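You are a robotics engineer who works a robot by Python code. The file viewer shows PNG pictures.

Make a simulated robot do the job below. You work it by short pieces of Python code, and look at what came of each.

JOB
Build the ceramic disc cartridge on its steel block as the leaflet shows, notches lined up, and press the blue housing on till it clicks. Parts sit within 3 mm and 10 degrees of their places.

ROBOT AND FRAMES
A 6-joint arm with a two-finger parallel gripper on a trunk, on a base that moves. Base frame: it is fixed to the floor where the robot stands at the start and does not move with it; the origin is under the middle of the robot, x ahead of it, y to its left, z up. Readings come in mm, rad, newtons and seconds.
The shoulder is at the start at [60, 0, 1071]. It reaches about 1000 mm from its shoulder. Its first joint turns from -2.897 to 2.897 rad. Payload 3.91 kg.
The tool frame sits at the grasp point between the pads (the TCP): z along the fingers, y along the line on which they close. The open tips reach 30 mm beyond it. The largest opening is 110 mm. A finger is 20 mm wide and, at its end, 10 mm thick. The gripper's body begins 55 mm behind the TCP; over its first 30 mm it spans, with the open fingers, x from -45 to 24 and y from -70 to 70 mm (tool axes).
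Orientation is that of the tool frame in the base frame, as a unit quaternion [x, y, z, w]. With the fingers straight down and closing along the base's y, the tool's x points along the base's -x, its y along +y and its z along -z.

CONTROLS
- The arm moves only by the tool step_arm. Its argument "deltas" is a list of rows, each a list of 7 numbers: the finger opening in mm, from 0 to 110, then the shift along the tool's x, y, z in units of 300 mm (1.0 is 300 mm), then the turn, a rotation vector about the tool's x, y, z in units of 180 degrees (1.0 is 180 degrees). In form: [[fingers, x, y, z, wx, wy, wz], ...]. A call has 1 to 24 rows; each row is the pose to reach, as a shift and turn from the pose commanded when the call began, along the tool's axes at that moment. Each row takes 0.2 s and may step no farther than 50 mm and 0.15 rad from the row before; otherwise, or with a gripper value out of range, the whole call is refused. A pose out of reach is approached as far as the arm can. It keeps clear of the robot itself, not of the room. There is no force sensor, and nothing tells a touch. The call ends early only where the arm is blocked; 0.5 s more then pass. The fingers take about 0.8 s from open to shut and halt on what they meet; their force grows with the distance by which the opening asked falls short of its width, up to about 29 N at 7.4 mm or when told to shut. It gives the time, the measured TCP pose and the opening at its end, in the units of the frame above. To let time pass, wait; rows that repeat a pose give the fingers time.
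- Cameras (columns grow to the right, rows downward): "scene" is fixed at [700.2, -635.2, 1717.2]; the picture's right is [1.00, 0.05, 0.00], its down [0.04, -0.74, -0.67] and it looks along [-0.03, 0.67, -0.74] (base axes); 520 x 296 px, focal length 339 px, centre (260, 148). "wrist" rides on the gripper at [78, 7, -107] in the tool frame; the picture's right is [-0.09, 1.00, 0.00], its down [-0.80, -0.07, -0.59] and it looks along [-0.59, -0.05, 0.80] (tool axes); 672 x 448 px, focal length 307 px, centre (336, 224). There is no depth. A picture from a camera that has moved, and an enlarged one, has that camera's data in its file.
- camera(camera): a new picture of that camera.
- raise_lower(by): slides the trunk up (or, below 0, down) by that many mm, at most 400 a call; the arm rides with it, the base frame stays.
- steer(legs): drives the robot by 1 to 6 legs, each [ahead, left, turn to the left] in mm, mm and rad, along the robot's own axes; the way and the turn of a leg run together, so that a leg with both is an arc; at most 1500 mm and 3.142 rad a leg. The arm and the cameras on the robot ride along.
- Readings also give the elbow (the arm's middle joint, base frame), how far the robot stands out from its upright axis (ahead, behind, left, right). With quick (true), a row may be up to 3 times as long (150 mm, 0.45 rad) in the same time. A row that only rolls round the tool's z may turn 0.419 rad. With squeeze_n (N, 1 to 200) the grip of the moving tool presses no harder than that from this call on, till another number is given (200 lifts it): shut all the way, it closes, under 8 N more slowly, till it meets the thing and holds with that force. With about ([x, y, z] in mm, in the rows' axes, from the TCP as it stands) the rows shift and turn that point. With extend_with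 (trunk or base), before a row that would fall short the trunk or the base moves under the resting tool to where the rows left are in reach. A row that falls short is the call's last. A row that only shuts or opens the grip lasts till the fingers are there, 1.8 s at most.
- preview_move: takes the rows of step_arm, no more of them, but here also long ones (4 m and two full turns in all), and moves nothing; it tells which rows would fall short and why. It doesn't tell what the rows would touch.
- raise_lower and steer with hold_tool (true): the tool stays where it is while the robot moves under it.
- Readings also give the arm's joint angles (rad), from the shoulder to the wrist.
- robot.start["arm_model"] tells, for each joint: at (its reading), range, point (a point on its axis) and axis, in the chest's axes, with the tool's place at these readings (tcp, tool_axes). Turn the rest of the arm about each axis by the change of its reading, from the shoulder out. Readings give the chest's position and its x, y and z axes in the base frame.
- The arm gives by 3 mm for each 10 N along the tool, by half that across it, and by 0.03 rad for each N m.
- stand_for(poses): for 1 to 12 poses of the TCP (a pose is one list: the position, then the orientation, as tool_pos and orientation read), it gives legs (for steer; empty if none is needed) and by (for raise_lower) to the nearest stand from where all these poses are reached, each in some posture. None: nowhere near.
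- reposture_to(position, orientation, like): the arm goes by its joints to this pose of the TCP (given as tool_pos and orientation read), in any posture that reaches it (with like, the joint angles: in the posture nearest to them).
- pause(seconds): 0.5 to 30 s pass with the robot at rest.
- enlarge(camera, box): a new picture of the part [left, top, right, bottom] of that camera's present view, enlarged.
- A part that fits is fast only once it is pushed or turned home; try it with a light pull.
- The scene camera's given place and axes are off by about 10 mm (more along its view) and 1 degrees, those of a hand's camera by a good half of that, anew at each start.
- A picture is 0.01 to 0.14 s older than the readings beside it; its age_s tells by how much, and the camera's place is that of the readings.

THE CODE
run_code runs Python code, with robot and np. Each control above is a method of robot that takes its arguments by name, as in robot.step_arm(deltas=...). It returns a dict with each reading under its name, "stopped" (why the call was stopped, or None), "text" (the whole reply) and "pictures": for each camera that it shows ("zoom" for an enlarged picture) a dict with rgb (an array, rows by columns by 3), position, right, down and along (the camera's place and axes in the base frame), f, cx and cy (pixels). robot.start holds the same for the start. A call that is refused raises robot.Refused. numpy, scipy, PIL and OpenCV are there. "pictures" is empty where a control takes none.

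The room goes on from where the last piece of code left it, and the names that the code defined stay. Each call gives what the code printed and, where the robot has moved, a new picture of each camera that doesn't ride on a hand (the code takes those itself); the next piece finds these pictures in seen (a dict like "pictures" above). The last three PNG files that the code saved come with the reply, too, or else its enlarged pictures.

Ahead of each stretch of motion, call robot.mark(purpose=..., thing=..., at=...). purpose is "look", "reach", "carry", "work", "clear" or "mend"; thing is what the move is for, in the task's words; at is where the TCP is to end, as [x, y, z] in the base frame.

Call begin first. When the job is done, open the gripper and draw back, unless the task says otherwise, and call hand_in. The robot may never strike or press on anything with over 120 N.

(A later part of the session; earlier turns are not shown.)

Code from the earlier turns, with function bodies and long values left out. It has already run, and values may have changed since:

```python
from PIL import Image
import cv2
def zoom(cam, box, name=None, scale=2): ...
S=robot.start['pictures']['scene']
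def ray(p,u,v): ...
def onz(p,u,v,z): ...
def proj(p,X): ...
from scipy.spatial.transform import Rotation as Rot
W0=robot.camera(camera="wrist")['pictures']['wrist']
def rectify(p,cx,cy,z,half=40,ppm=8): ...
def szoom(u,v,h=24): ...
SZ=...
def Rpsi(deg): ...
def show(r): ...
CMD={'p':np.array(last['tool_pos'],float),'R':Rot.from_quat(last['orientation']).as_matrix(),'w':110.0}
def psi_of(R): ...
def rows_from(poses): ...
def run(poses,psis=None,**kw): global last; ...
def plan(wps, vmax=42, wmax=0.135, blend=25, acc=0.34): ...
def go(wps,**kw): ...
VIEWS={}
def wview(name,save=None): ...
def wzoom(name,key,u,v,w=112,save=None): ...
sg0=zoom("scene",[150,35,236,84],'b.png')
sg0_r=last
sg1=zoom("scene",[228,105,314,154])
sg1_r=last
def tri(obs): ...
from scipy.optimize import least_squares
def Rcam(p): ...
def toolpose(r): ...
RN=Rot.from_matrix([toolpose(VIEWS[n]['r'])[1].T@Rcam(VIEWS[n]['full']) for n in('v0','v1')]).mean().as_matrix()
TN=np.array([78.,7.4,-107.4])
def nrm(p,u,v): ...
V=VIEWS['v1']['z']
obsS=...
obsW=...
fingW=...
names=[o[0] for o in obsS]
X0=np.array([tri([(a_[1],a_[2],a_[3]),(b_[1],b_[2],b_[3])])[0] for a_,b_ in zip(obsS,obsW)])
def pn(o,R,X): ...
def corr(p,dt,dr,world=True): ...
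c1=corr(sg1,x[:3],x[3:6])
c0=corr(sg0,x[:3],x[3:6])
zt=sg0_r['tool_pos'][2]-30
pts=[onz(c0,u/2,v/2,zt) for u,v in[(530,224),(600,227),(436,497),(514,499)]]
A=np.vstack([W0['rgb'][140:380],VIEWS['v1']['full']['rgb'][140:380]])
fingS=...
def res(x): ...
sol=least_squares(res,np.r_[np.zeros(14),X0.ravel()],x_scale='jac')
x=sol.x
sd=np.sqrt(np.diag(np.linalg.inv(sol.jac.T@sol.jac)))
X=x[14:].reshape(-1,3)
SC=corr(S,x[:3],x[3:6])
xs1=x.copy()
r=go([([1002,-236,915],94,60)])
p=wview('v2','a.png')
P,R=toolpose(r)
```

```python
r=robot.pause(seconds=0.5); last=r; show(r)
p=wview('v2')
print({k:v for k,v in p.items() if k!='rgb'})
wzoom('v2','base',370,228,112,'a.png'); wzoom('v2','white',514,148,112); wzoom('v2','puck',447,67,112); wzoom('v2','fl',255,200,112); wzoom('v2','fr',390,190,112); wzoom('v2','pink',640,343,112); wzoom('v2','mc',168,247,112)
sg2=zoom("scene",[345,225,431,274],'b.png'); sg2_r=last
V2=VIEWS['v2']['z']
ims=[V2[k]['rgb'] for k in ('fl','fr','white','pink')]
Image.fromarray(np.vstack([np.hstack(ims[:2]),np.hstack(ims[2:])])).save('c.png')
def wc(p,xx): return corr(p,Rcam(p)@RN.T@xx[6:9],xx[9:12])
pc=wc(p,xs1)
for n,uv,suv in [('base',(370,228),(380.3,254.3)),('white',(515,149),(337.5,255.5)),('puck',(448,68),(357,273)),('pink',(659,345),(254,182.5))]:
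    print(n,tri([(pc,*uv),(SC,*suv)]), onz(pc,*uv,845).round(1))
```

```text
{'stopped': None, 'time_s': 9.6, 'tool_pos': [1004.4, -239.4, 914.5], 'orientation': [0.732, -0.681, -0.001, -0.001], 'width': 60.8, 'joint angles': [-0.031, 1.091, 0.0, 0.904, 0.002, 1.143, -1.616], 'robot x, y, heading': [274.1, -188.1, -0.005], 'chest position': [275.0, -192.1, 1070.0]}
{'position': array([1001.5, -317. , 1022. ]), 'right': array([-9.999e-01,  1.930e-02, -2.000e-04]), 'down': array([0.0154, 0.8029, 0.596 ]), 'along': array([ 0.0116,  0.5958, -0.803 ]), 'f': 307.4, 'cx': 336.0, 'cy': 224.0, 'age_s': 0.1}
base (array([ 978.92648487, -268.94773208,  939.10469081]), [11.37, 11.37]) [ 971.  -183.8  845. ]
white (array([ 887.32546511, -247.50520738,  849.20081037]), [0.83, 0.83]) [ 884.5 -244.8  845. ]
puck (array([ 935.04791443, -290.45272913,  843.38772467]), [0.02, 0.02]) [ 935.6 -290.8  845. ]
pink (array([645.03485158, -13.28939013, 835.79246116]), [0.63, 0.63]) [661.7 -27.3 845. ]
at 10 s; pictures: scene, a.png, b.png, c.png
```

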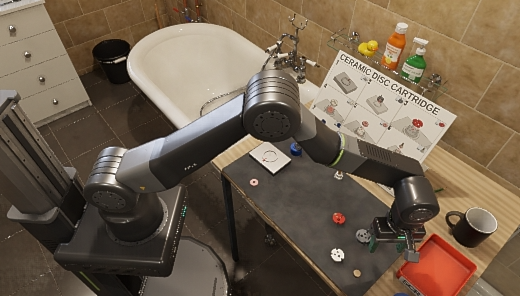

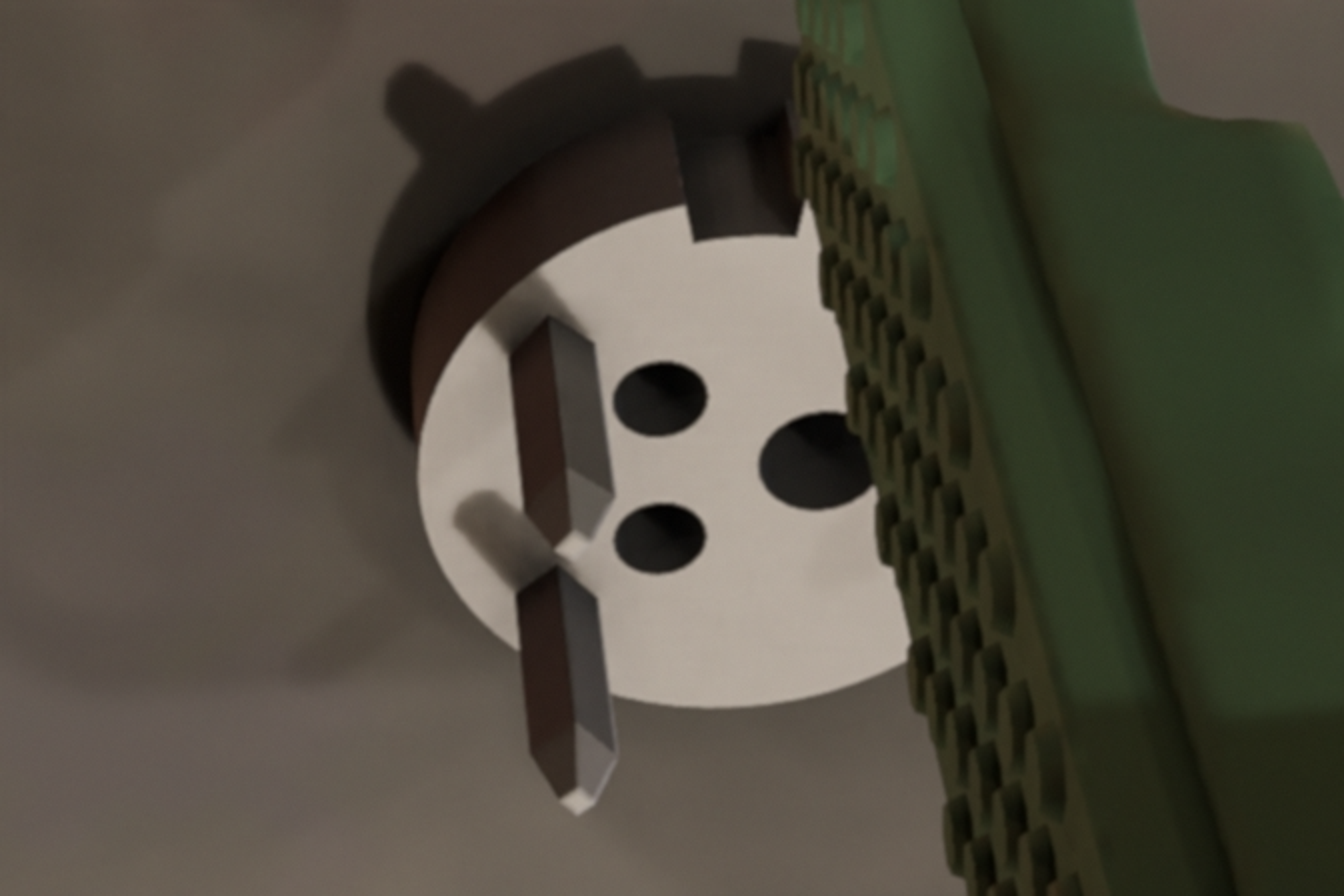

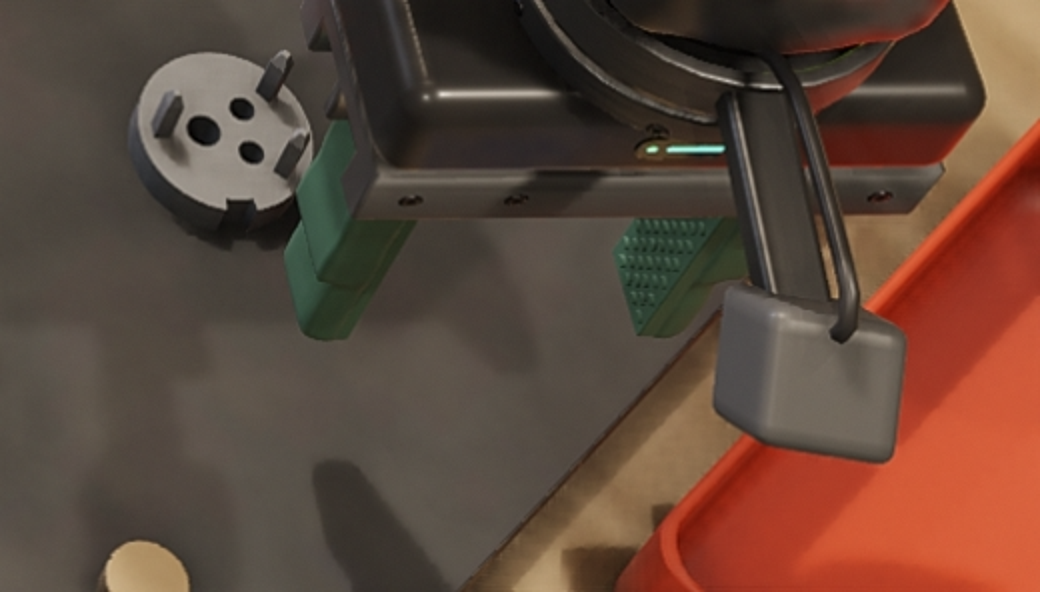

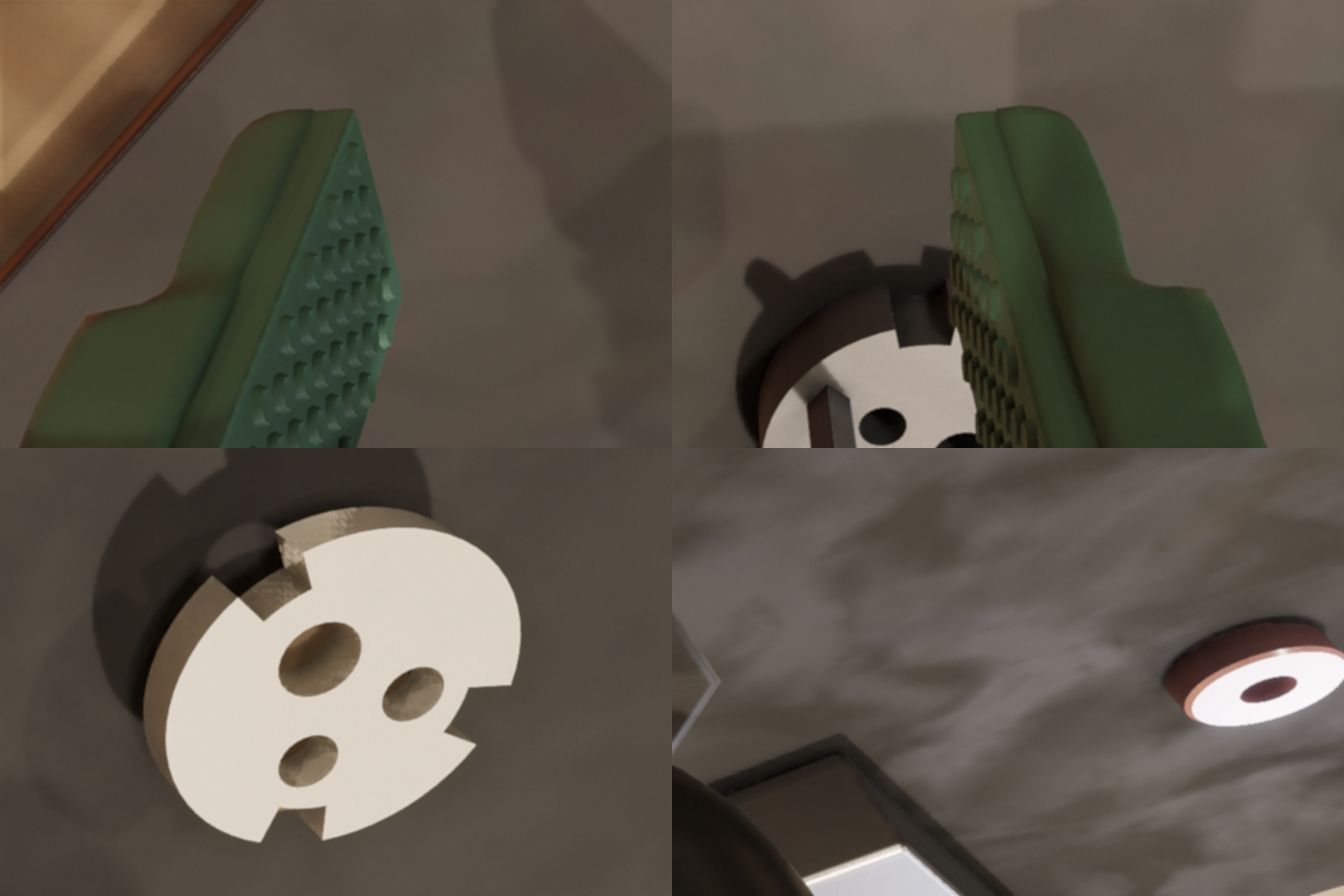

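```python
from scipy import ndimage as ndi
def sample(img,uv):
    uv=np.asarray(uv); return np.stack([ndi.map_coordinates(img[...,c],[uv[...,1]-0.5,uv[...,0]-0.5],order=1,mode='nearest') for c in range(img.shape[2])],-1)
def smooth(p,s=0.8):
    if p.get('_s')!=s: p['_g']=cv2.GaussianBlur(p['rgb'].astype(np.float32),(0,0),s); p['_s']=s
    return p['_g']
def edge_search(p,uv,nr,rng,sign=0):
    g=smooth(p); t=np.arange(-rng,rng+0.01,0.25)
    P_=uv[:,None,:]+t[None,:,None]*nr[:,None,:]
    D=sample(g,P_+0.75*nr[:,None,:])-sample(g,P_-0.75*nr[:,None,:])
    m=np.linalg.norm(D,axis=-1)
    if sign: m=m*(np.sign(D.sum(-1))==sign)
    k=np.clip(np.argmax(m*(1-0.25*(t/rng)**2),1),1,len(t)-2); i=np.arange(len(uv))
    a_,b_,c_=m[i,k-1],m[i,k],m[i,k+1]; off=np.clip(0.5*(a_-c_)/(a_-2*b_+c_-1e-9),-1,1)
    return uv+(t[k]+0.25*off)[:,None]*nr, b_
def hole(p,u,v,ra,rb=None,sign=0,arc=(0,360)):
    # robust ellipse centre
    rb=rb or ra; th=np.radians(np.linspace(*arc,72,endpoint=False)); prm=np.array([u,v,ra,rb,0.0])
    def cur(q): return np.stack([q[0]+q[2]*np.cos(th)+q[4]*np.sin(th),q[1]+q[3]*np.sin(th)+q[4]*np.cos(th)],1)
    for rng in (0.35*min(ra,rb),max(2,0.15*min(ra,rb)),1.5):
        c=cur(prm); tg=np.stack([-prm[2]*np.sin(th)+prm[4]*np.cos(th),prm[3]*np.cos(th)-prm[4]*np.sin(th)],1); nr=np.stack([tg[:,1],-tg[:,0]],1); nr/=np.linalg.norm(nr,axis=1)[:,None]
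        e,m=edge_search(p,c,nr,rng,sign)
        s=least_squares(lambda q:((cur(q)-e)*nr).sum(1),prm,loss='soft_l1',f_scale=0.3); prm=s.x
    return prm[0],prm[1],prm[2:].round(1),np.median(np.abs(s.fun)).round(2)
swh=szoom(337,256)
ims=[cv2.resize(q['rgb'],(1040,592),interpolation=cv2.INTER_CUBIC) for q in (swh,)]
Image.fromarray(ims[0]).save('a.png')
ims=[V2[k]['rgb'] for k in ('puck','mc')]+[V['m']['rgb'],V['c1']['rgb']]
Image.fromarray(np.vstack([np.hstack(ims[:2]),np.hstack(ims[2:])])).save('b.png')
print(hole(V2['base'],330,199,23,18,1),hole(V2['base'],330,269,23,18,1),hole(V2['base'],410,230,30,24,1))
print(hole(sg2,120.5,54.5,6,5.5,1),hole(sg2,126,76.5,6,5.5,1),hole(sg2,102,65.5,8,7.5,1))
print(hole(V2['white'],320,211,40,36,1),hole(V2['white'],413,246,29,26,1),hole(V2['white'],308,313,29,25,1))
```

```text
(np.float64(330.09731804210895), np.float64(199.67896877278594), array([23.5, 18.6, -0.8]), np.float64(0.05)) (np.float64(329.9393076074396), np.float64(269.3469218042856), array([22.8, 17.5, -0.7]), np.float64(0.05)) (np.float64(407.4020072706121), np.float64(231.9341961732524), array([27.7, 23.7,  0.2]), np.float64(0.53))
(np.float64(120.9820359924873), np.float64(54.61326973853296), array([6.1, 5.5, 0.6]), np.float64(0.04)) (np.float64(125.71989564293317), np.float64(76.33250575738677), array([6.2, 5.6, 0.7]), np.float64(0.04)) (np.float64(101.8889513983056), np.float64(65.43415858542765), array([8.3, 7.5, 0.8]), np.float64(0.05))
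(np.float64(319.94082762212577), np.float64(211.40635550199093), array([40.7, 36.6, -6.6]), np.float64(0.1)) (np.float64(413.1183515948717), np.float64(246.2902586949317), array([30.3, 26.5, -5.3]), np.float64(0.07)) (np.float64(308.3887876400209), np.float64(313.3748142672263), array([29.2, 25.4, -4.7]), np.float64(0.06))
at 10 s; pictures: a.png, b.png
```

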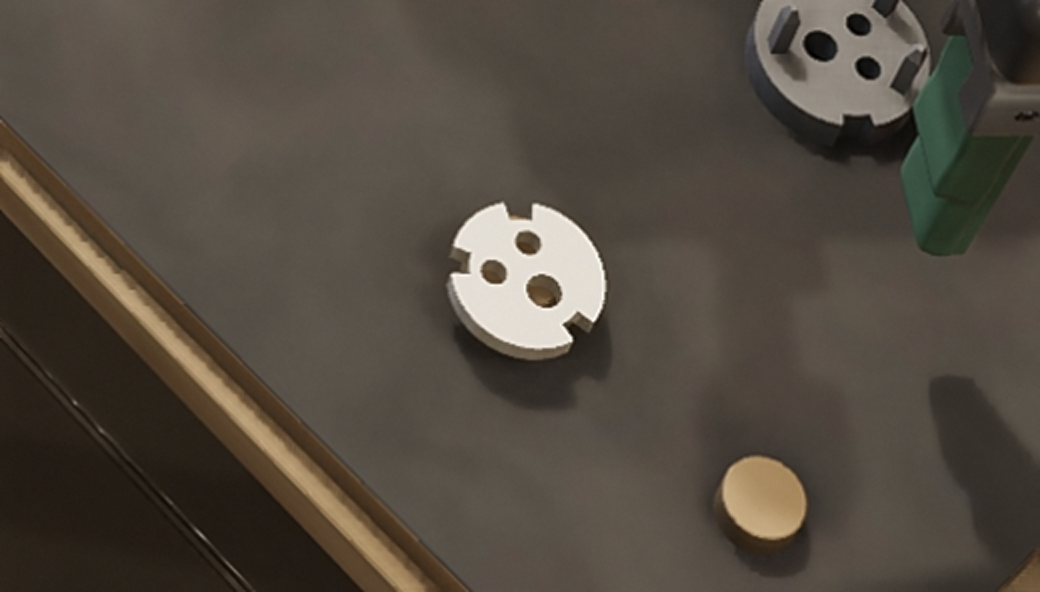

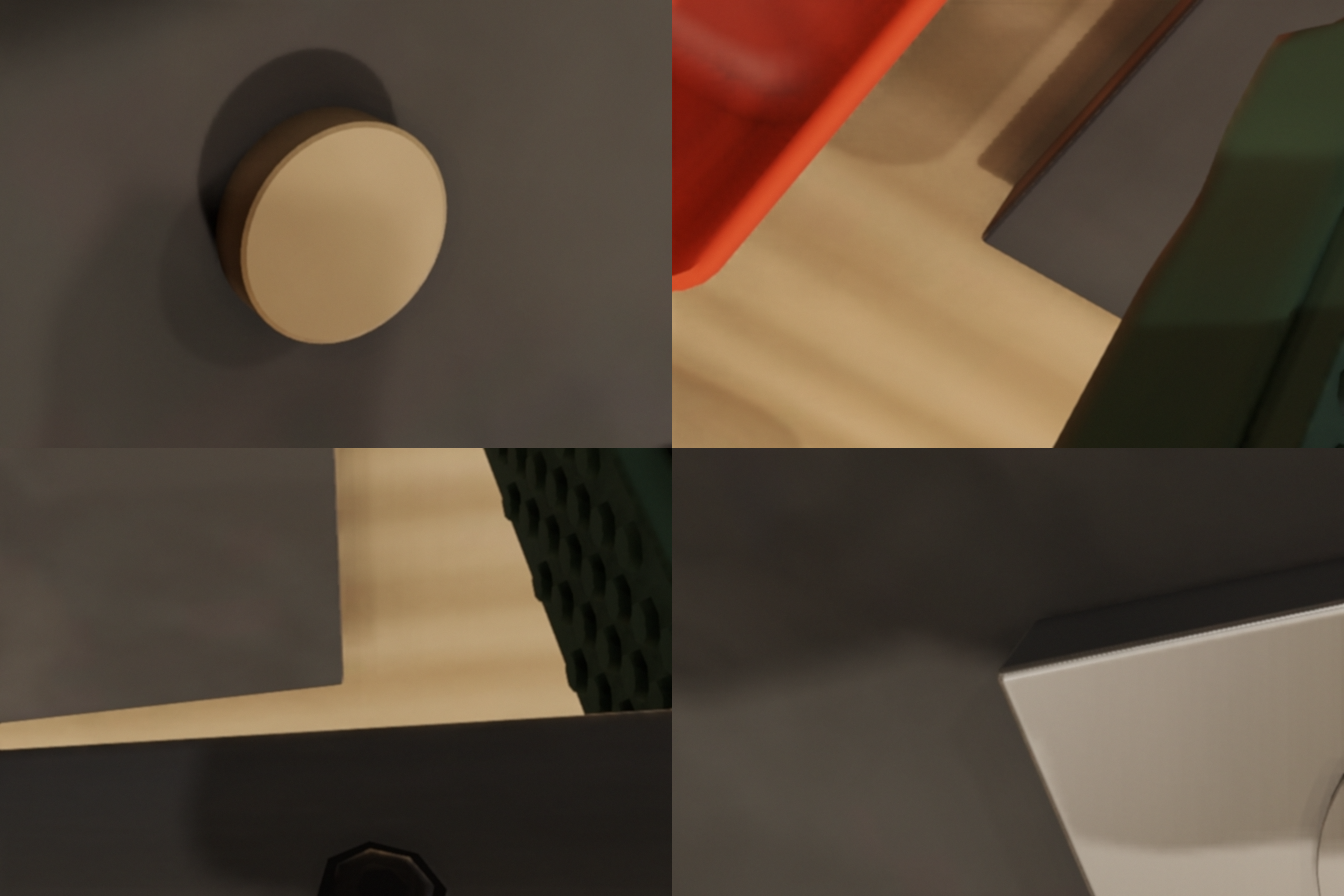

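```python
OBS=[]   # (view, point, normalized uv, sigma)
FING=[]  # (camera 'w'/'s', view, (x,side), normalized uv, sigma)
def ob(view,name,p,u,v,sig): OBS.append((view,name,nrm(p,u,v),sig))
for n,p,u,v in obsS: ob('S',n,p,u,v,0.0004)
for n,p,u,v in obsW: ob('v1',n,p,u,v,0.001)
ob('S','m',sg1,714/2,269/2,0.0004); ob('v1','m',V['m'],343,237,0.001)
for n,(su,sv,sr),(u,v,ra,rb) in [('wA',(272,145.5,8.5),(320,211,40,36)),('wB',(246.8,135.6,6),(413,246,29,26)),('wC',(264,121.2,6),(308,313,29,25))]:
    h=hole(swh,su,sv,sr,sr*0.93,1); ob('S',n,swh,h[0],h[1],0.00015); print(h)
    h=hole(V2['white'],u,v,ra,rb,1); ob('v2',n,V2['white'],h[0],h[1],0.0003)
ob('S','bB',sg2,120.98,54.61,0.00015); ob('v2','bB',V2['base'],329.94,269.35,0.0003)
ob('S','bC',sg2,125.72,76.33,0.00015); ob('v2','bC',V2['base'],330.10,199.68,0.0003)
ob('S','puck',swh,763.5/2,498/2,0.0004); ob('v2','puck',V2['puck'],343.5,232.5,0.001)
ob('v2','pink',V2['pink'],597,241.3,0.001)
ob('v2','c_front',V2['pink'],232,397,0.0015)
VIEWS['s0']={'r':sg0_r}
for (fx,fy),p,u,v in fingW: FING.append(('w','v0' if abs(fy)>50 else 'v1',(fx,np.sign(fy)),nrm(p,u,v),0.0015))
for (fx,fy),r_,p,u,v in fingS: FING.append(('s','s0' if abs(fy)>50 else 'v1',(fx,np.sign(fy)),nrm(p,u,v),0.0005))
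FING+= [('w','v2',(10,-1),nrm(V2['fl'],356,108),0.0015),('w','v2',(-10,-1),nrm(V2['fl'],404,298),0.0015),('w','v2',(10,1),nrm(V2['fr'],284,113),0.0015),
        ('s','v2',(10,-1),nrm(sg2,638/2,337/2),0.0005),('s','v2',(-10,-1),nrm(sg2,611/2,252/2),0.0005),('s','v2',(10,1),nrm(sg2,349/2,341/2),0.0005)]
LEVEL=[['c_left','c_back','c_right','c_front'],['wA','wB','wC'],['bB','bC']]
CAL={'wt':TN+xs1[6:9],'wR':RN@Rot.from_rotvec(xs1[9:12]).as_matrix(),'so':S['position']+xs1[:3],'sR':Rcam(S)@Rot.from_rotvec(xs1[3:6]).as_matrix()}
PTS={}; POSE={}
TN0=np.array([78.,7.3,-107.3])
def meas_pose(vn):
    r_=VIEWS[vn]['r']; P,R=toolpose(r_)
    if 'full' in VIEWS[vn]:
        p=VIEWS[vn]['full']; R=Rcam(p)@RN.T; P2=p['position']-R@TN0
        return P,R,P2
    return P,R,P
def BA(verbose=True,wcam=0.5):
    vs=sorted({o[0] for o in OBS if o[0]!='S'}|{f[1] for f in FING}); 
    cnt={}
    for o in OBS: cnt.setdefault(o[1],set()).add(o[0])
    ps=sorted(n for n in cnt if len(cnt[n])>1); O=[o for o in OBS if o[1] in ps]
    gv=sorted({('v0' if f[1]=='s0' else f[1]) for f in FING})
    MP={v:meas_pose(v) for v in vs}
    X0=[]
    for n in ps:
        A=np.zeros((3,3)); b=np.zeros(3)
        for v,m,uv,s in O:
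            if m!=n: continue
            o,Rc=(CAL['so'],CAL['sR']) if v=='S' else (MP[v][0]+MP[v][1]@CAL['wt'],MP[v][1]@CAL['wR'])
            d=Rc@np.r_[uv,1]; d/=np.linalg.norm(d); M=np.eye(3)-np.outer(d,d); A+=M; b+=M@o
        X0.append(np.linalg.solve(A,b))
    n1=12+len(gv); n2=n1+6*len(vs); RS=Rcam(S)
    def unpack(x):
        return (S['position']+x[0:3],RS@Rot.from_rotvec(x[3:6]).as_matrix(),TN+x[6:9],RN@Rot.from_rotvec(x[9:12]).as_matrix(),
          dict(zip(gv,x[12:n1])),{v:((1-wcam)*MP[v][0]+wcam*MP[v][2]+x[n1+6*i:n1+6*i+3],Rot.from_rotvec(x[n1+6*i+3:n1+6*i+6]).as_matrix()@MP[v][1]) for i,v in enumerate(vs)},dict(zip(ps,x[n2:].reshape(-1,3))))
    def f(x):
        so,sR,wt,wR,G,T,X=unpack(x); d=x[n1:n2].reshape(-1,6)
        out=[(pn(so,sR,X[n]) if v=='S' else pn(T[v][0]+T[v][1]@wt,T[v][1]@wR,X[n]))/s-uv/s for v,n,uv,s in O]
        for c,v,(fx,sd_),uv,s in FING:
            g=G['v0' if v=='s0' else v]; q=np.array([fx,sd_*(VIEWS[v]['r']['width']/2+g),30])
            out.append(((pn(wt,wR,q) if c=='w' else pn(so,sR,T[v][0]+T[v][1]@q))-uv)/s)
        out+=[x[0:3]/10,x[3:6]/0.017,x[6:9]/6,x[9:12]/0.01,(x[12:n1]-1.5)/3,(d[:,:3]/0.5).ravel(),(d[:,3:]/0.0012).ravel()]
        for L in LEVEL:
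            z=np.array([X[n][2] for n in L if n in X])
            if len(z)>1: out.append((z[1:]-z[0])/0.15)
        return np.concatenate(out)
    s=least_squares(f,np.r_[xs1[:12],np.ones(len(gv)),np.zeros(6*len(vs)),np.ravel(X0)],x_scale='jac',loss='soft_l1',f_scale=2)
    so,sR,wt,wR,G,T,X=unpack(s.x); sd=np.sqrt(np.diag(np.linalg.inv(s.jac.T@s.jac)))
    CAL.update(so=so,sR=sR,wt=wt,wR=wR); PTS.update(X); POSE.update(T)
    if verbose:
        print('cost',round(s.cost,1),'scene',s.x[:3].round(1),np.degrees(s.x[3:6]).round(2),'wrist',wt.round(2),sd[6:9].round(2),np.degrees(s.x[9:12]).round(2),np.degrees(sd[9:12]).round(2)); print('gap',{k:round(float(v),2) for k,v in G.items()})
        for v in vs: print(v,'fit-tool_pos',(T[v][0]-MP[v][0]).round(2),'fit-cam',(T[v][0]-MP[v][2]).round(2),np.degrees(Rot.from_matrix(T[v][1]@MP[v][1].T).as_rotvec()).round(3))
        for n,q in zip(ps,sd[n2:].reshape(-1,3)): print(n,X[n].round(1),q.round(1))
        rr=s.fun[:2*(len(O)+len(FING))].reshape(-1,2); lab=[o[:2] for o in O]+[f_[:3] for f_ in FING]
        print('big',[(lab[i],rr[i].round(1)) for i in range(len(lab)) if np.abs(rr[i]).max()>2])
    return s
s=BA()
```

```text
(np.float64(272.13075328719214), np.float64(145.60831175682998), array([8.7, 8.3, 0.7]), np.float64(0.08))
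(np.float64(246.96720031452546), np.float64(136.03890476788024), array([6.4, 6. , 0.5]), np.float64(0.06))
(np.float64(264.0897677882679), np.float64(121.42971032066346), array([6.3, 5.9, 0.4]), np.float64(0.04))
cost 13.5 scene [ -1.  -10.4   4.4] [-0.77 -0.33 -0.76] wrist [  83.23   13.36 -109.26] [0.58 0.51 0.7 ] [-0.46  0.65 -0.32] [0.23 0.15 0.07]
gap {'v0': 1.19, 'v1': 3.18, 'v2': 0.86}
s0 fit-tool_pos [ 0.03 -0.09 -0.15] fit-cam [ 0.03 -0.09 -0.15] [-0.004 -0.    -0.001]
v0 fit-tool_pos [0.23 0.61 0.14] fit-cam [-0.23 -0.61 -0.14] [-0.  0. -0.]
v1 fit-tool_pos [-0.54  0.29  0.2 ] fit-cam [0.34 0.09 0.2 ] [ 0.015  0.007 -0.004]
v2 fit-tool_pos [-0.38  0.34  0.08] fit-cam [ 0.52 -0.5  -0.21] [-0.003  0.01  -0.   ]
bB [ 971.5 -176.1  843.3] [0.5 0.6 0.8]
bC [ 972.2 -187.2  843.3] [0.5 0.6 0.8]
blue [780.7 127.7 865.9] [0.7 0.7 1.1]
c_back [676.6 157.1 851.4] [0.6 0.7 0.8]
c_front [706.8  16.  851.4] [0.5 0.5 0.8]
c_left [619.9  97.5 851.4] [0.6 0.6 0.8]
c_right [763.5  75.9 851.5] [0.7 0.6 0.8]
m [748.2 245.7 833.1] [1.  1.5 1.7]
pink [645.4 -13.2 838.2] [0.5 0.6 0.7]
puck [ 935.5 -290.1  842.4] [0.5 0.6 1.1]
wA [ 890.9 -248.9  849. ] [0.5 0.6 0.9]
wB [ 880.1 -245.1  848.9] [0.5 0.6 0.9]
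wC [ 888.4 -237.8  849. ] [0.5 0.6 0.9]
big []
at 10 s; pictures: none, as the robot has not moved
```

```python
def cal(vn,p):
    q=dict(p); q.pop('_s',None)
    if vn=='S': o,R=CAL['so'],CAL['sR']
    else:
        if vn in POSE: P,Rt=POSE[vn]
        else:
            P,Rt,P2=meas_pose(vn); P=(P+P2)/2
        o,R=P+Rt@CAL['wt'],Rt@CAL['wR']
    q['position']=o; q['right'],q['down'],q['along']=R.T; return q
def circ(c,z,rad,th): return np.stack([c[0]+rad*np.cos(th),c[1]+rad*np.sin(th),np.full_like(th,z)],1)
def fitcircle(items,c,z,rad,free='xyr',rngs=(6,3,1.5),draw=None):
    # items: (calibrated picture, [(a0,a1) degrees in the base frame], sign)
    prm=np.array([c[0],c[1],z,rad],float); idx=['xyzr'.index(k) for k in free]
    for rng in rngs:
        data=[]
        for p,arcs,sign in items:
            th=np.radians(np.concatenate([np.arange(a0,a1,2.0) for a0,a1 in arcs]))
            uv=proj(p,circ(prm[:2],prm[2],prm[3],th)); tg=proj(p,circ(prm[:2],prm[2],prm[3],th+1e-3))-uv
            nr=np.stack([tg[:,1],-tg[:,0]],1); nr/=np.linalg.norm(nr,axis=1)[:,None]
            out=proj(p,circ(prm[:2],prm[2],prm[3]+0.1,th))-uv; nr*=np.sign((nr*out).sum(1))[:,None]
            ok=(uv[:,0]>2)&(uv[:,1]>2)&(uv[:,0]<p['rgb'].shape[1]-2)&(uv[:,1]<p['rgb'].shape[0]-2)
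            e,m=edge_search(p,uv[ok],nr[ok],rng,sign); data.append((p,th[ok],e,nr[ok]))
        def f(y):
            q=prm.copy(); q[idx]=y
            return np.concatenate([((proj(p,circ(q[:2],q[2],q[3],th))-e)*nr).sum(1) for p,th,e,nr in data])
        s=least_squares(f,prm[idx],loss='cauchy',f_scale=0.5); prm[idx]=s.x
    return prm.round(2), round(float(np.median(np.abs(s.fun))),2)
def overlay(p,curves,name=None,scale=2,marks=()):
    im=cv2.resize(np.ascontiguousarray(p['rgb']).astype(np.uint8),None,fx=scale,fy=scale,interpolation=cv2.INTER_CUBIC)
    cols=[(0,255,0),(255,255,0),(0,255,255),(255,0,255),(255,128,0)]
    for i,C in enumerate(curves):
        uv=proj(p,C)*scale-0.5
        for q in uv: cv2.circle(im,(int(q[0]*16),int(q[1]*16)),18,cols[i%5],-1,cv2.LINE_AA,4)
    if name: Image.fromarray(im).save(name)
    return im
TH=np.radians(np.arange(0,360,3.0))
pb=cal('v2',V2['base']); ps=cal('S',sg2)
print('base top',fitcircle([(pb,[(-70,30),(60,125)],-1),(ps,[(70,250),(290,320)],-1)],(967.5,-182),843.3,20.4,'xyzr',(12,5,2)))
bt,_=fitcircle([(pb,[(-70,30),(60,125)],-1),(ps,[(70,250),(290,320)],-1)],(967.5,-182),843.3,20.4,'xyr',(12,5,2)); print(bt)
print('base bottom',fitcircle([(pb,[(-72,-20)],0)],bt[:2],831.5,bt[3],'z',(8,4,2)))
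for n,uv in dict(n1=(686,205),n2=(694,241),n3=(796,235),n4=(805,200),pB=(558,567),pB1=(517,595),pB2=(597,600),pC=(549,317),pC1=(510,353),pC2=(594,344)).items():
    q=onz(pb,uv[0]/2,uv[1]/2,843.3)[:2]-bt[:2]; print(n,np.hypot(*q).round(1),np.degrees(np.arctan2(q[1],q[0])).round(1),q.round(1))
print('tip',tri([(pb,577/2,800/2),(ps,286/2,55/2)]),tri([(pb,572/2,545/2),(ps,300/2,137/2)]))
pr=cal('v1',V['ring']); psb=cal('S',SZ['block'])
ri,_=fitcircle([(pr,[(0,120)],1),(psb,[(30,150)],1)],(691.7,86.6),855.5,21,'xy',(14,6,2)); print(ri)
print('ring in',fitcircle([(pr,[(-60,150)],1),(pr,[(160,215),(240,290)],0),(psb,[(30,150)],1)],ri[:2],855.5,21,'xyzr',(6,3,2)))
overlay(pb,[circ(bt,843.3,bt[3],TH),circ(bt,831.5,bt[3],TH)],'a.png')
overlay(pr,[circ(ri,855.5,21,TH),circ(ri,851.5,21,TH)],'b.png');
```

```text
base top (array([ 966.86, -182.13,  843.56,   20.12]), 0.1)
[ 966.86 -181.92  843.3    20.12]
base bottom (array([ 966.86, -181.92,  832.34,   20.12]), 0.37)
n1 20.2 -76.9 [  4.6 -19.6]
n2 17.5 -77.0 [  3.9 -17. ]
n3 17.5 -96.9 [ -2.1 -17.4]
n4 20.1 -97.0 [ -2.4 -19.9]
pB 13.7 36.0 [11.1  8. ]
pB1 17.1 37.2 [13.6 10.3]
pB2 13.7 52.0 [ 8.4 10.8]
pC 16.9 -43.1 [ 12.4 -11.6]
pC1 17.1 -31.3 [14.6 -8.9]
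pC2 13.5 -44.9 [ 9.6 -9.5]
tip (array([ 977.90178508, -171.70407626,  862.32443432]), [0.18, 0.18]) (array([ 978.70065213, -191.16322031,  861.22537401]), [0.73, 0.73])
[692.32  87.01 855.5   21.  ]
ring in (array([691.8 ,  86.5 , 856.01,  21.36]), 0.26)
at 10 s; pictures: a.png, b.png
```

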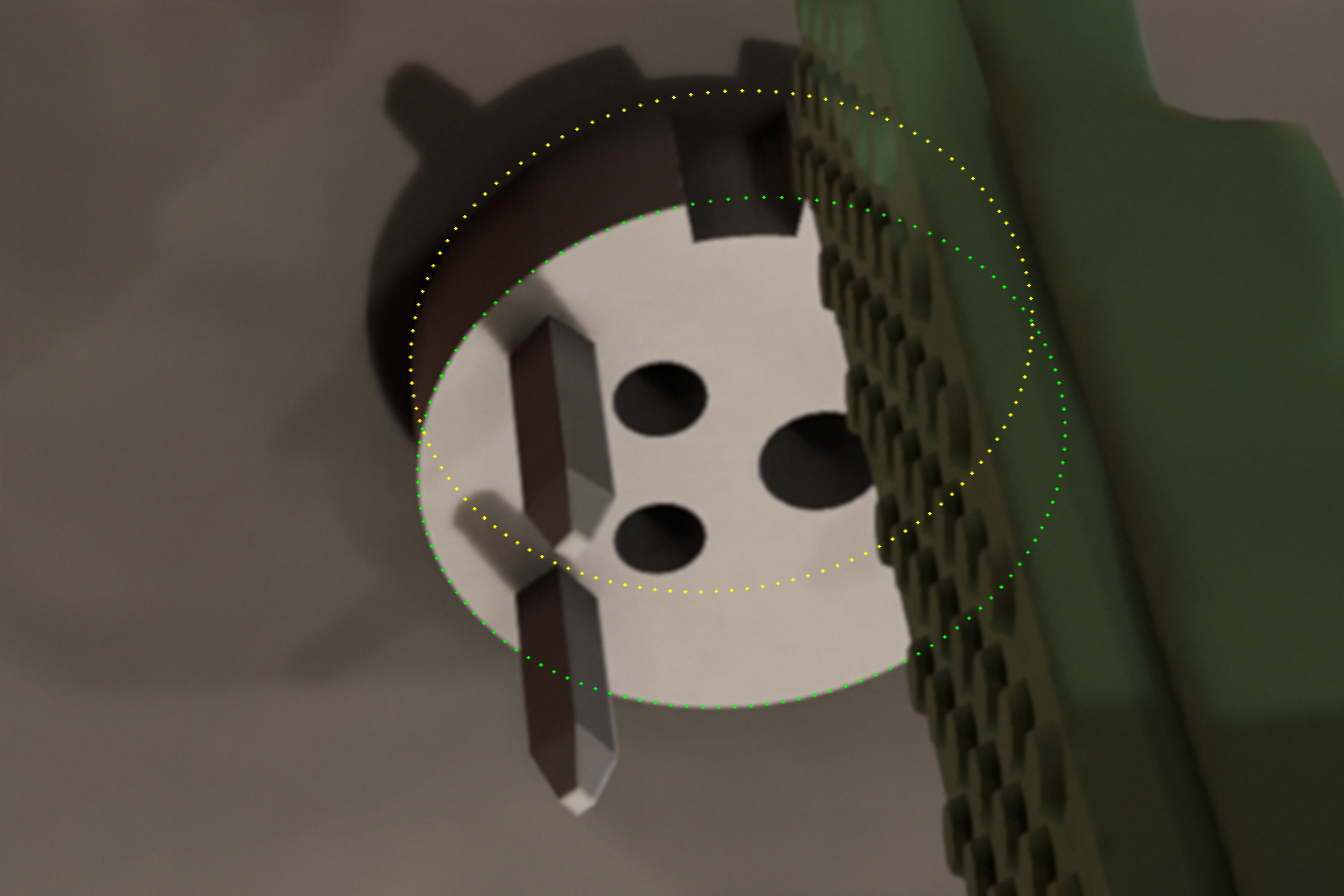

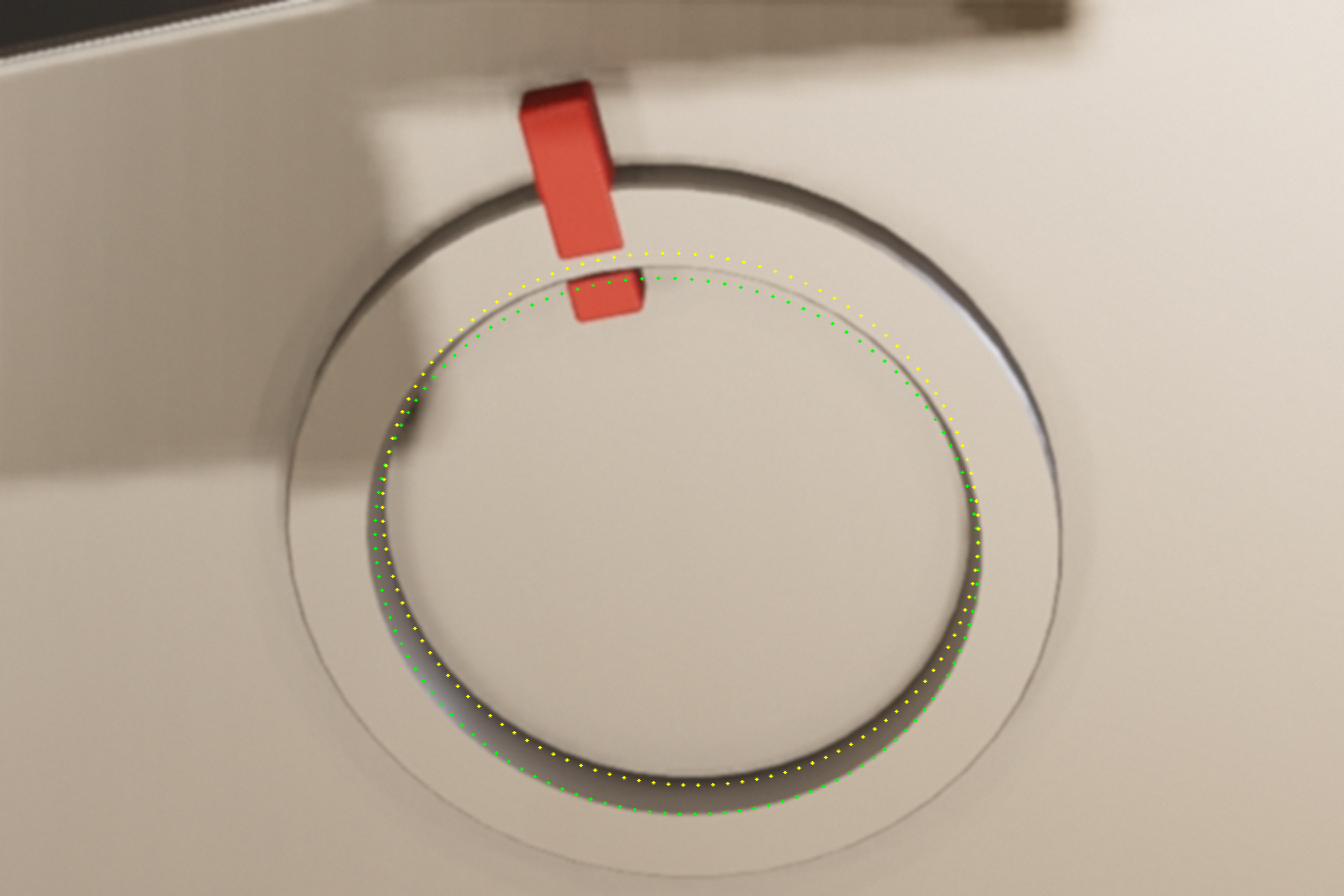

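```python
def now():
    P,R=toolpose(last); return P,R
def est(vn=None):
    p=robot.camera(camera="wrist")['pictures']['wrist']; R=Rcam(p)@RN.T
    return (np.array(last['tool_pos'])+p['position']-R@TN0)/2,R
OFF={'p':np.zeros(3),'psi':0.}
def upd():
    P,R=est(); OFF['p']=P-CMD['p']; OFF['psi']=(psi_of(R)-CMD['psi']+180)%360-180
    tilt=np.degrees(R[:2,2])
    print('est',P.round(2),'psi',round(psi_of(R),2),'tilt',tilt.round(2),'tip',(P+30*R[:,2]).round(2),'OFF',OFF['p'].round(2),round(OFF['psi'],2),'w',last['width'])
    return P,R
def plan(wps,vmax=42,wmax=0.135,blend=25,acc=0.34,w=None,wat=0.0):
    Q=[np.r_[CMD['p'],CMD['psi']]]+[np.r_[np.array(p,float)-OFF['p'],a-OFF['psi']] for p,a in wps]
    pts=[Q[0]]
    for k in range(1,len(Q)-1):
        la=np.linalg.norm((Q[k]-Q[k-1])[:3]); lb=np.linalg.norm((Q[k+1]-Q[k])[:3])
        bl=blend[k-1] if np.ndim(blend) else blend
        A=Q[k]+(Q[k-1]-Q[k])*min(0.5 if k>1 else 0.9,bl/max(la,1e-6)); B=Q[k]+(Q[k+1]-Q[k])*min(0.5 if k<len(Q)-2 else 0.9,bl/max(lb,1e-6))
        for t in np.linspace(0,1,12): pts.append((1-t)**2*A+2*t*(1-t)*Q[k]+t*t*B)
    pts.append(Q[-1]); pts=np.array(pts); d=np.diff(pts,axis=0)
    c=np.maximum(np.linalg.norm(d[:,:3],axis=1)/vmax,np.abs(np.radians(d[:,3]))/wmax)+1e-9
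    s=np.r_[0,np.cumsum(c)]; L=s[-1]; n=1
    while True:
        v=np.array([min(1,acc*(i+1),acc*(n-i)) for i in range(n)])
        if v.sum()>=L: break
        n+=1
    ss=np.cumsum(v)/v.sum()*L
    q=np.stack([np.interp(ss,s,pts[:,j]) for j in range(4)],1)
    ws=[(w if (w is not None and ss[i]>=wat*L-1e-9) else CMD['w']) for i in range(n)]
    return [(x_[:3],Rpsi(x_[3]),w_) for x_,w_ in zip(q,ws)],list(q[:,3])
def go(wps,**kw):
    pk={k:kw.pop(k) for k in list(kw) if k in('vmax','wmax','blend','acc','w','wat')}
    poses,psis=plan(wps,**pk); return run(poses,psis,**kw)
def grip(w,**kw): return run([(CMD['p'],CMD['R'],w)],[CMD['psi']],**kw)
def settle():
    global last
    last=robot.pause(seconds=0.5)
upd()
robot.mark(purpose="reach", thing="grey base of the cartridge", at=[967,-182,868])
go([([966.9,-181.9,903],93),([966.9,-181.9,868],93)],vmax=20,blend=12)
upd()
p=wview('v3'); wzoom('v3','base',325,195,150,'a.png')
pb=cal('v3',VIEWS['v3']['z']['base'])
overlay(pb,[circ(bt,843.3,bt[3],TH),circ(bt,832.3,bt[3],TH)],'a.png');
```

```text
est [1003.95 -238.98  914.65] psi 93.93 tilt [0.03 0.07] tip [1003.96 -238.94  884.65] OFF [ 1.95 -2.98 -0.35] -0.07 w 60.8
t 11.5 cmd [ 965.  -178.9  868.4] 93.1 | meas-cmd [ 1.4 -3.   0.3] rot(deg,base) [ 0.    0.   -0.16] w 60.8 j [-0.124, 1.082, 0.0, 1.08, 0.0, 0.979, -1.504]
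est [ 966.07 -181.24  868.64] psi 93.06 tilt [-0.1  -0.09] tip [ 966.02 -181.29  838.64] OFF [ 1.12 -2.32  0.28] -0.01 w 60.8
at 12 s; pictures: scene, a.png
```

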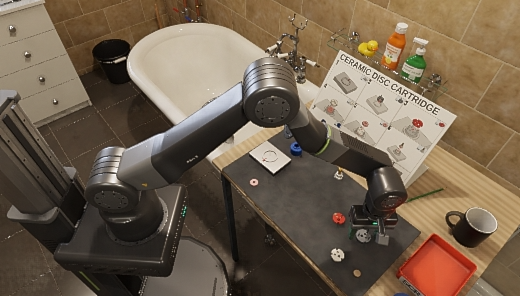

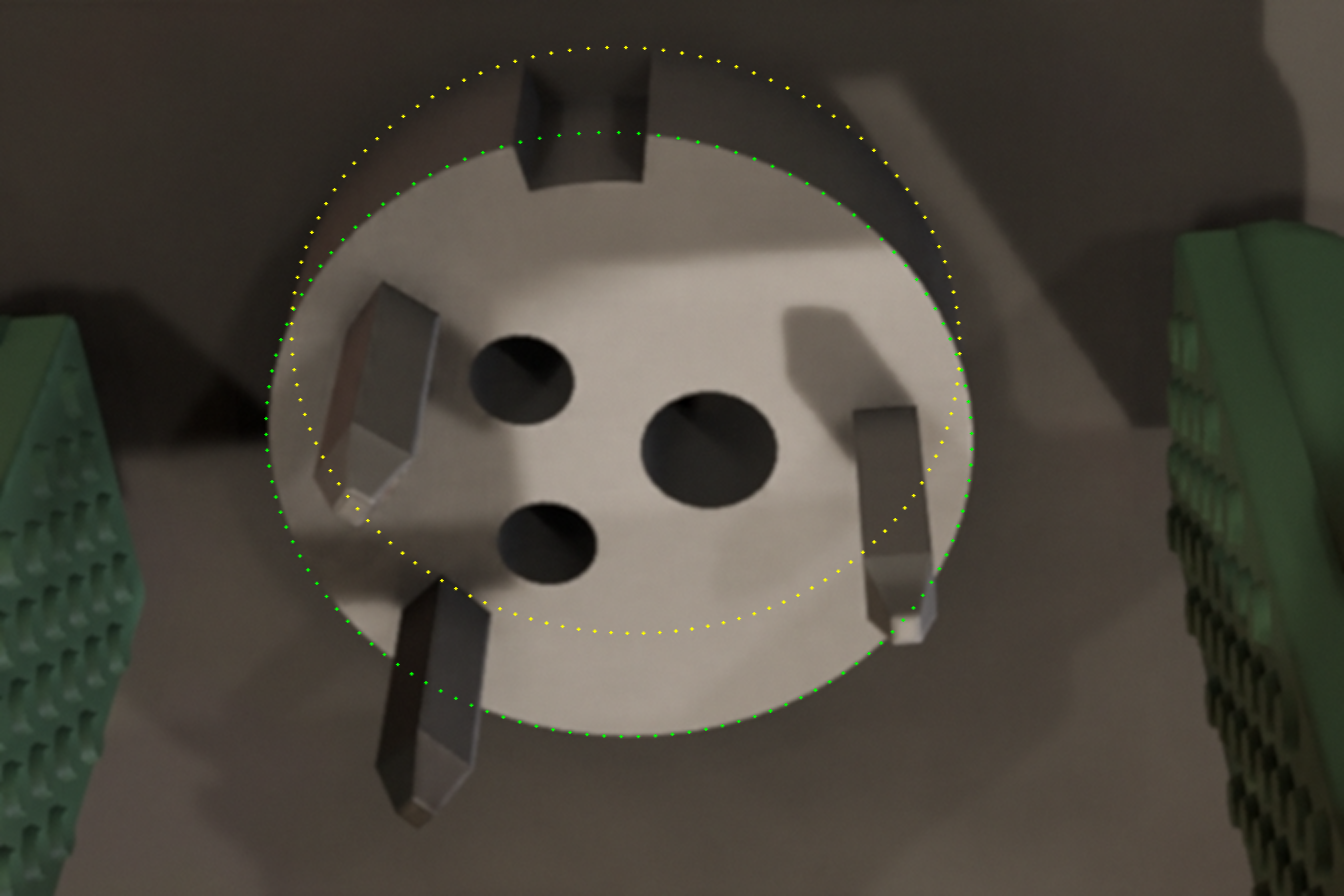

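```python
def auto_ob(vn,name,X,rad,sig=0.0004,sign=1,w=112,key=None):
    full=VIEWS[vn]['full']; u,v=proj(cal(vn,full),X)
    p=VIEWS[vn]['z'][key] if key in VIEWS[vn]['z'] else wzoom(vn,key or name,u,v,w)
    pc=cal(vn,p); C=proj(pc,circ(X,X[2],rad,TH)); c=C.mean(0)
    h=hole(p,c[0],c[1],np.ptp(C[:,0])/2,np.ptp(C[:,1])/2,sign)
    print(name,'pred',c.round(1),'found',np.round(h[:2],1),h[2],h[3])
    if h[3]<0.35: ob(vn,name,p,h[0],h[1],sig)
for n in('bB','bC'): auto_ob('v3',n,PTS[n],2.9,key='base')
for n,rad in(('wA',3.9),('wB',2.9),('wC',2.9)): auto_ob('v3',n,PTS[n],rad,key='white')
s=BA()
robot.mark(purpose="reach", thing="grey base of the cartridge", at=[966,-181,868])
grip(0,squeeze_n=16)
settle(); upd()
p=wview('v4'); wzoom('v4','base',325,195,150,'a.png');
```

```text
bB pred [272.8 271.9] found [273.6 271.9] [24.9 20.5  0.5] 0.06
bC pred [260.3 189.9] found [260.9 190.2] [26.1 22.4  0.6] 0.05
wA pred [337.1 224.5] found [330.3 229.1] [ 66.6  73.  -12.1] 0.15
wB pred [489.9 290.8] found [482.6 294.4] [ 49.5  52.5 -10. ] 0.13
wC pred [319.8 422.3] found [314.9 422. ] [46.8 45.  -7.4] 0.53
cost 14.0 scene [ -0.2 -10.7   3.9] [-0.74 -0.37 -0.75] wrist [  83.24   13.29 -109.38] [0.57 0.49 0.67] [-0.44  0.67 -0.3 ] [0.21 0.14 0.07]
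gap {'v0': 1.23, 'v1': 3.21, 'v2': 0.87}
s0 fit-tool_pos [-0.   -0.09 -0.14] fit-cam [-0.   -0.09 -0.14] [-0.003  0.    -0.   ]
v0 fit-tool_pos [0.23 0.61 0.14] fit-cam [-0.23 -0.61 -0.14] [ 0.  0. -0.]
v1 fit-tool_pos [-0.53  0.32  0.14] fit-cam [0.35 0.12 0.14] [ 0.016  0.006 -0.001]
v2 fit-tool_pos [-0.36  0.48 -0.16] fit-cam [ 0.55 -0.36 -0.45] [0.005 0.004 0.01 ]
v3 fit-tool_pos [-0.33  0.49  0.23] fit-cam [ 0.33 -0.83  0.35] [-0.009  0.009 -0.018]
bB [ 971.5 -176.   843. ] [0.3 0.5 0.7]
bC [ 972.1 -187.   843. ] [0.4 0.5 0.7]
blue [780.6 127.7 865.9] [0.7 0.7 1.1]
c_back [676.5 157.2 851.4] [0.6 0.6 0.8]
c_front [706.7  16.1 851.4] [0.5 0.5 0.7]
c_left [619.9  97.5 851.4] [0.5 0.6 0.7]
c_right [763.4  76.  851.4] [0.6 0.5 0.8]
m [748.1 245.7 833.2] [0.9 1.3 1.6]
pink [645.4 -13.2 838.1] [0.5 0.5 0.7]
puck [ 935.5 -290.1  842.3] [0.5 0.5 1.1]
wA [ 890.9 -248.8  848.8] [0.4 0.5 0.8]
wB [ 880.2 -245.   848.8] [0.4 0.5 0.8]
wC [ 888.4 -237.7  848.8] [0.4 0.5 0.8]
big []
t 13.3 cmd [ 965.  -178.9  868.4] 93.1 | meas-cmd [ 1.2 -3.5  0.7] rot(deg,base) [-0.09  0.4   0.  ] w 39.5 j [-0.124, 1.084, 0.0, 1.077, 0.0, 0.986, -1.504]
est [ 965.22 -181.59  869.15] psi 92.93 tilt [-0.41 -0.13] tip [ 965.   -181.65  839.15] OFF [ 0.26 -2.66  0.8 ] -0.15 w 39.4
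at 14 s; pictures: scene, a.png
```

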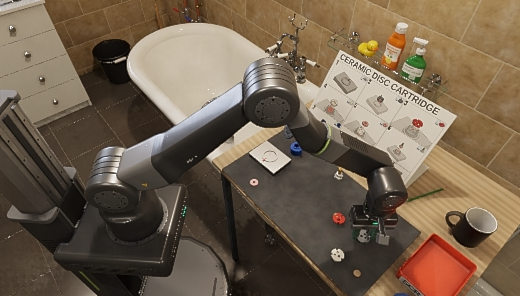

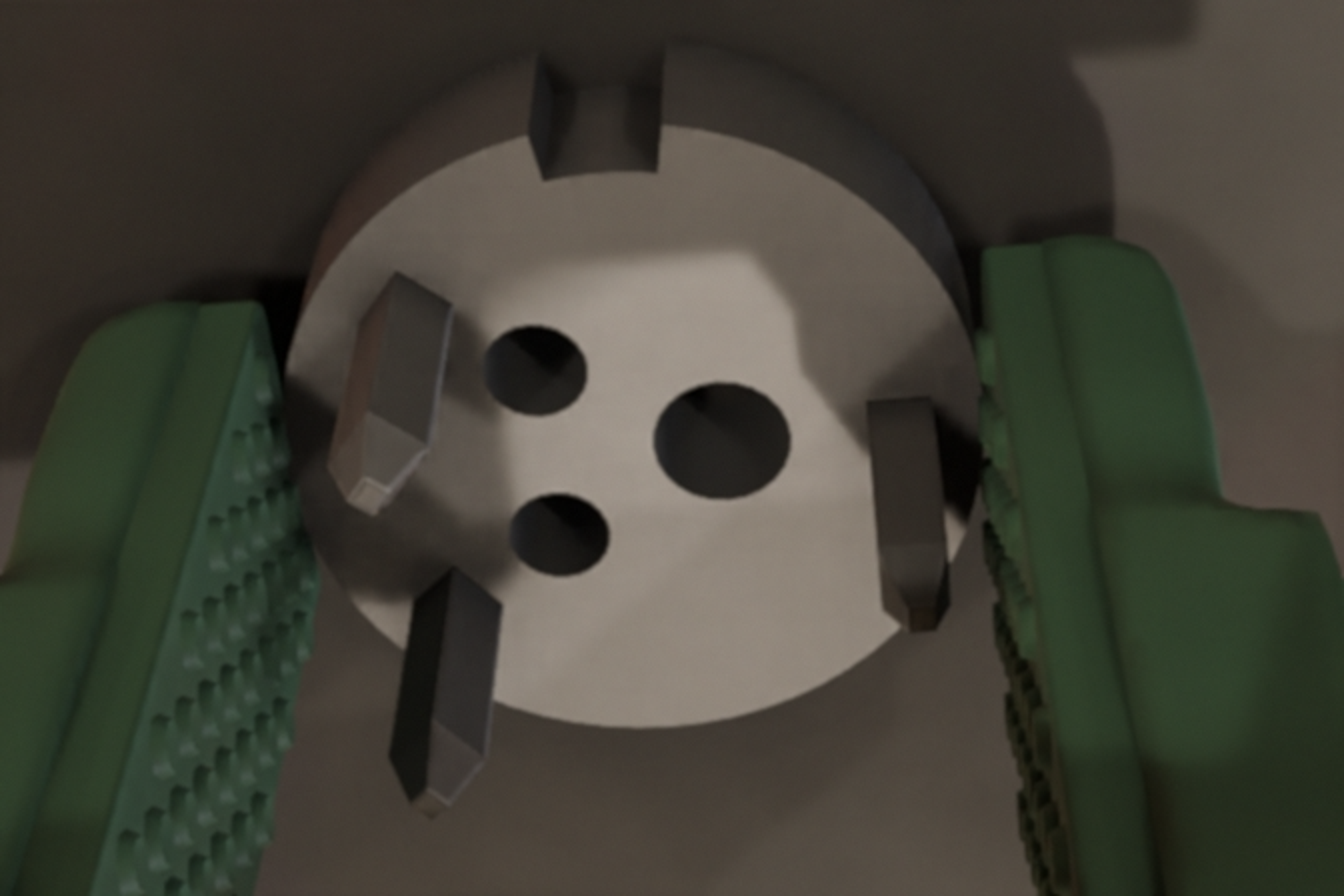

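```python
FL=np.diag([-1.,1,-1])   # hand frame H: x forward (-tool x), y = tool y, z up; origin at TCP
def hand(p):
    q=dict(p); q.pop('_s',None); q['position']=FL@CAL['wt']; q['right'],q['down'],q['along']=(FL@CAL['wR']).T; return q
def held_base(p):
    ph=hand(p)
    c,e=fitcircle([(ph,[(-35,45),(120,166),(194,240)],-1)],(-0.3,0),-26,20.12,'xyz',(10,4,2))
    hs=[]
    for ang,rr,rad in((90,5.5,3.9),(-90+48,7.5,2.9),(-90-48,7.5,2.9)):
        X=np.array([c[0]+rr*np.cos(np.radians(ang)),c[1]+rr*np.sin(np.radians(ang)),c[2]]); C=proj(ph,circ(X,X[2],rad,TH)); m=C.mean(0)
        h=hole(p,m[0],m[1],np.ptp(C[:,0])/2,np.ptp(C[:,1])/2,1); hs.append(onz(ph,h[0],h[1],c[2])[:2]-c[:2])
    d=hs[2]-hs[1]
    print('in hand',c,e,'holes',np.round(hs,2).tolist(),'notch dir',np.degrees(np.arctan2(d[1],d[0])).round(2),'A dir',np.degrees(np.arctan2(hs[0][1],hs[0][0])).round(1))
    return c
cb=held_base(VIEWS['v4']['z']['base'])
robot.mark(purpose="carry", thing="grey base onto the steel block", at=[692,86.5,888])
go([([965,-181.5,925],93),([692,86.5,930],46.5),([692,86.5,904],46.5)],blend=[30,22])
settle(); upd()
p=wview('v5','b.png'); wzoom('v5','base',325,185,170,'a.png'); cb=held_base(VIEWS['v5']['z']['base'])
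```

```text
in hand [ -0.95   0.09 -25.78  20.12] 0.16 holes [[-0.1, 5.0], [5.54, -5.06], [-5.52, -5.07]] notch dir -179.98 A dir 91.1
t 16.9 cmd [691.7  89.2 903.2] 46.6 | meas-cmd [-0.5 -0.2  2.1] rot(deg,base) [-0.05  0.11 -0.13] w 39.4 j [-0.812, 0.75, 0.0, 1.696, 0.002, 0.695, -0.005]
est [692.25  87.66 904.47] psi 46.44 tilt [-0.07 -0.09] tip [692.21  87.61 874.47] OFF [ 0.52 -1.51  1.27] -0.21 w 39.4
in hand [ -1.66   0.44 -24.21  20.12] 0.91 holes [[-0.31, 4.66], [5.3, -5.13], [-5.71, -5.12]] notch dir 179.94 A dir 93.8
at 17 s; pictures: scene, b.png, a.png
```

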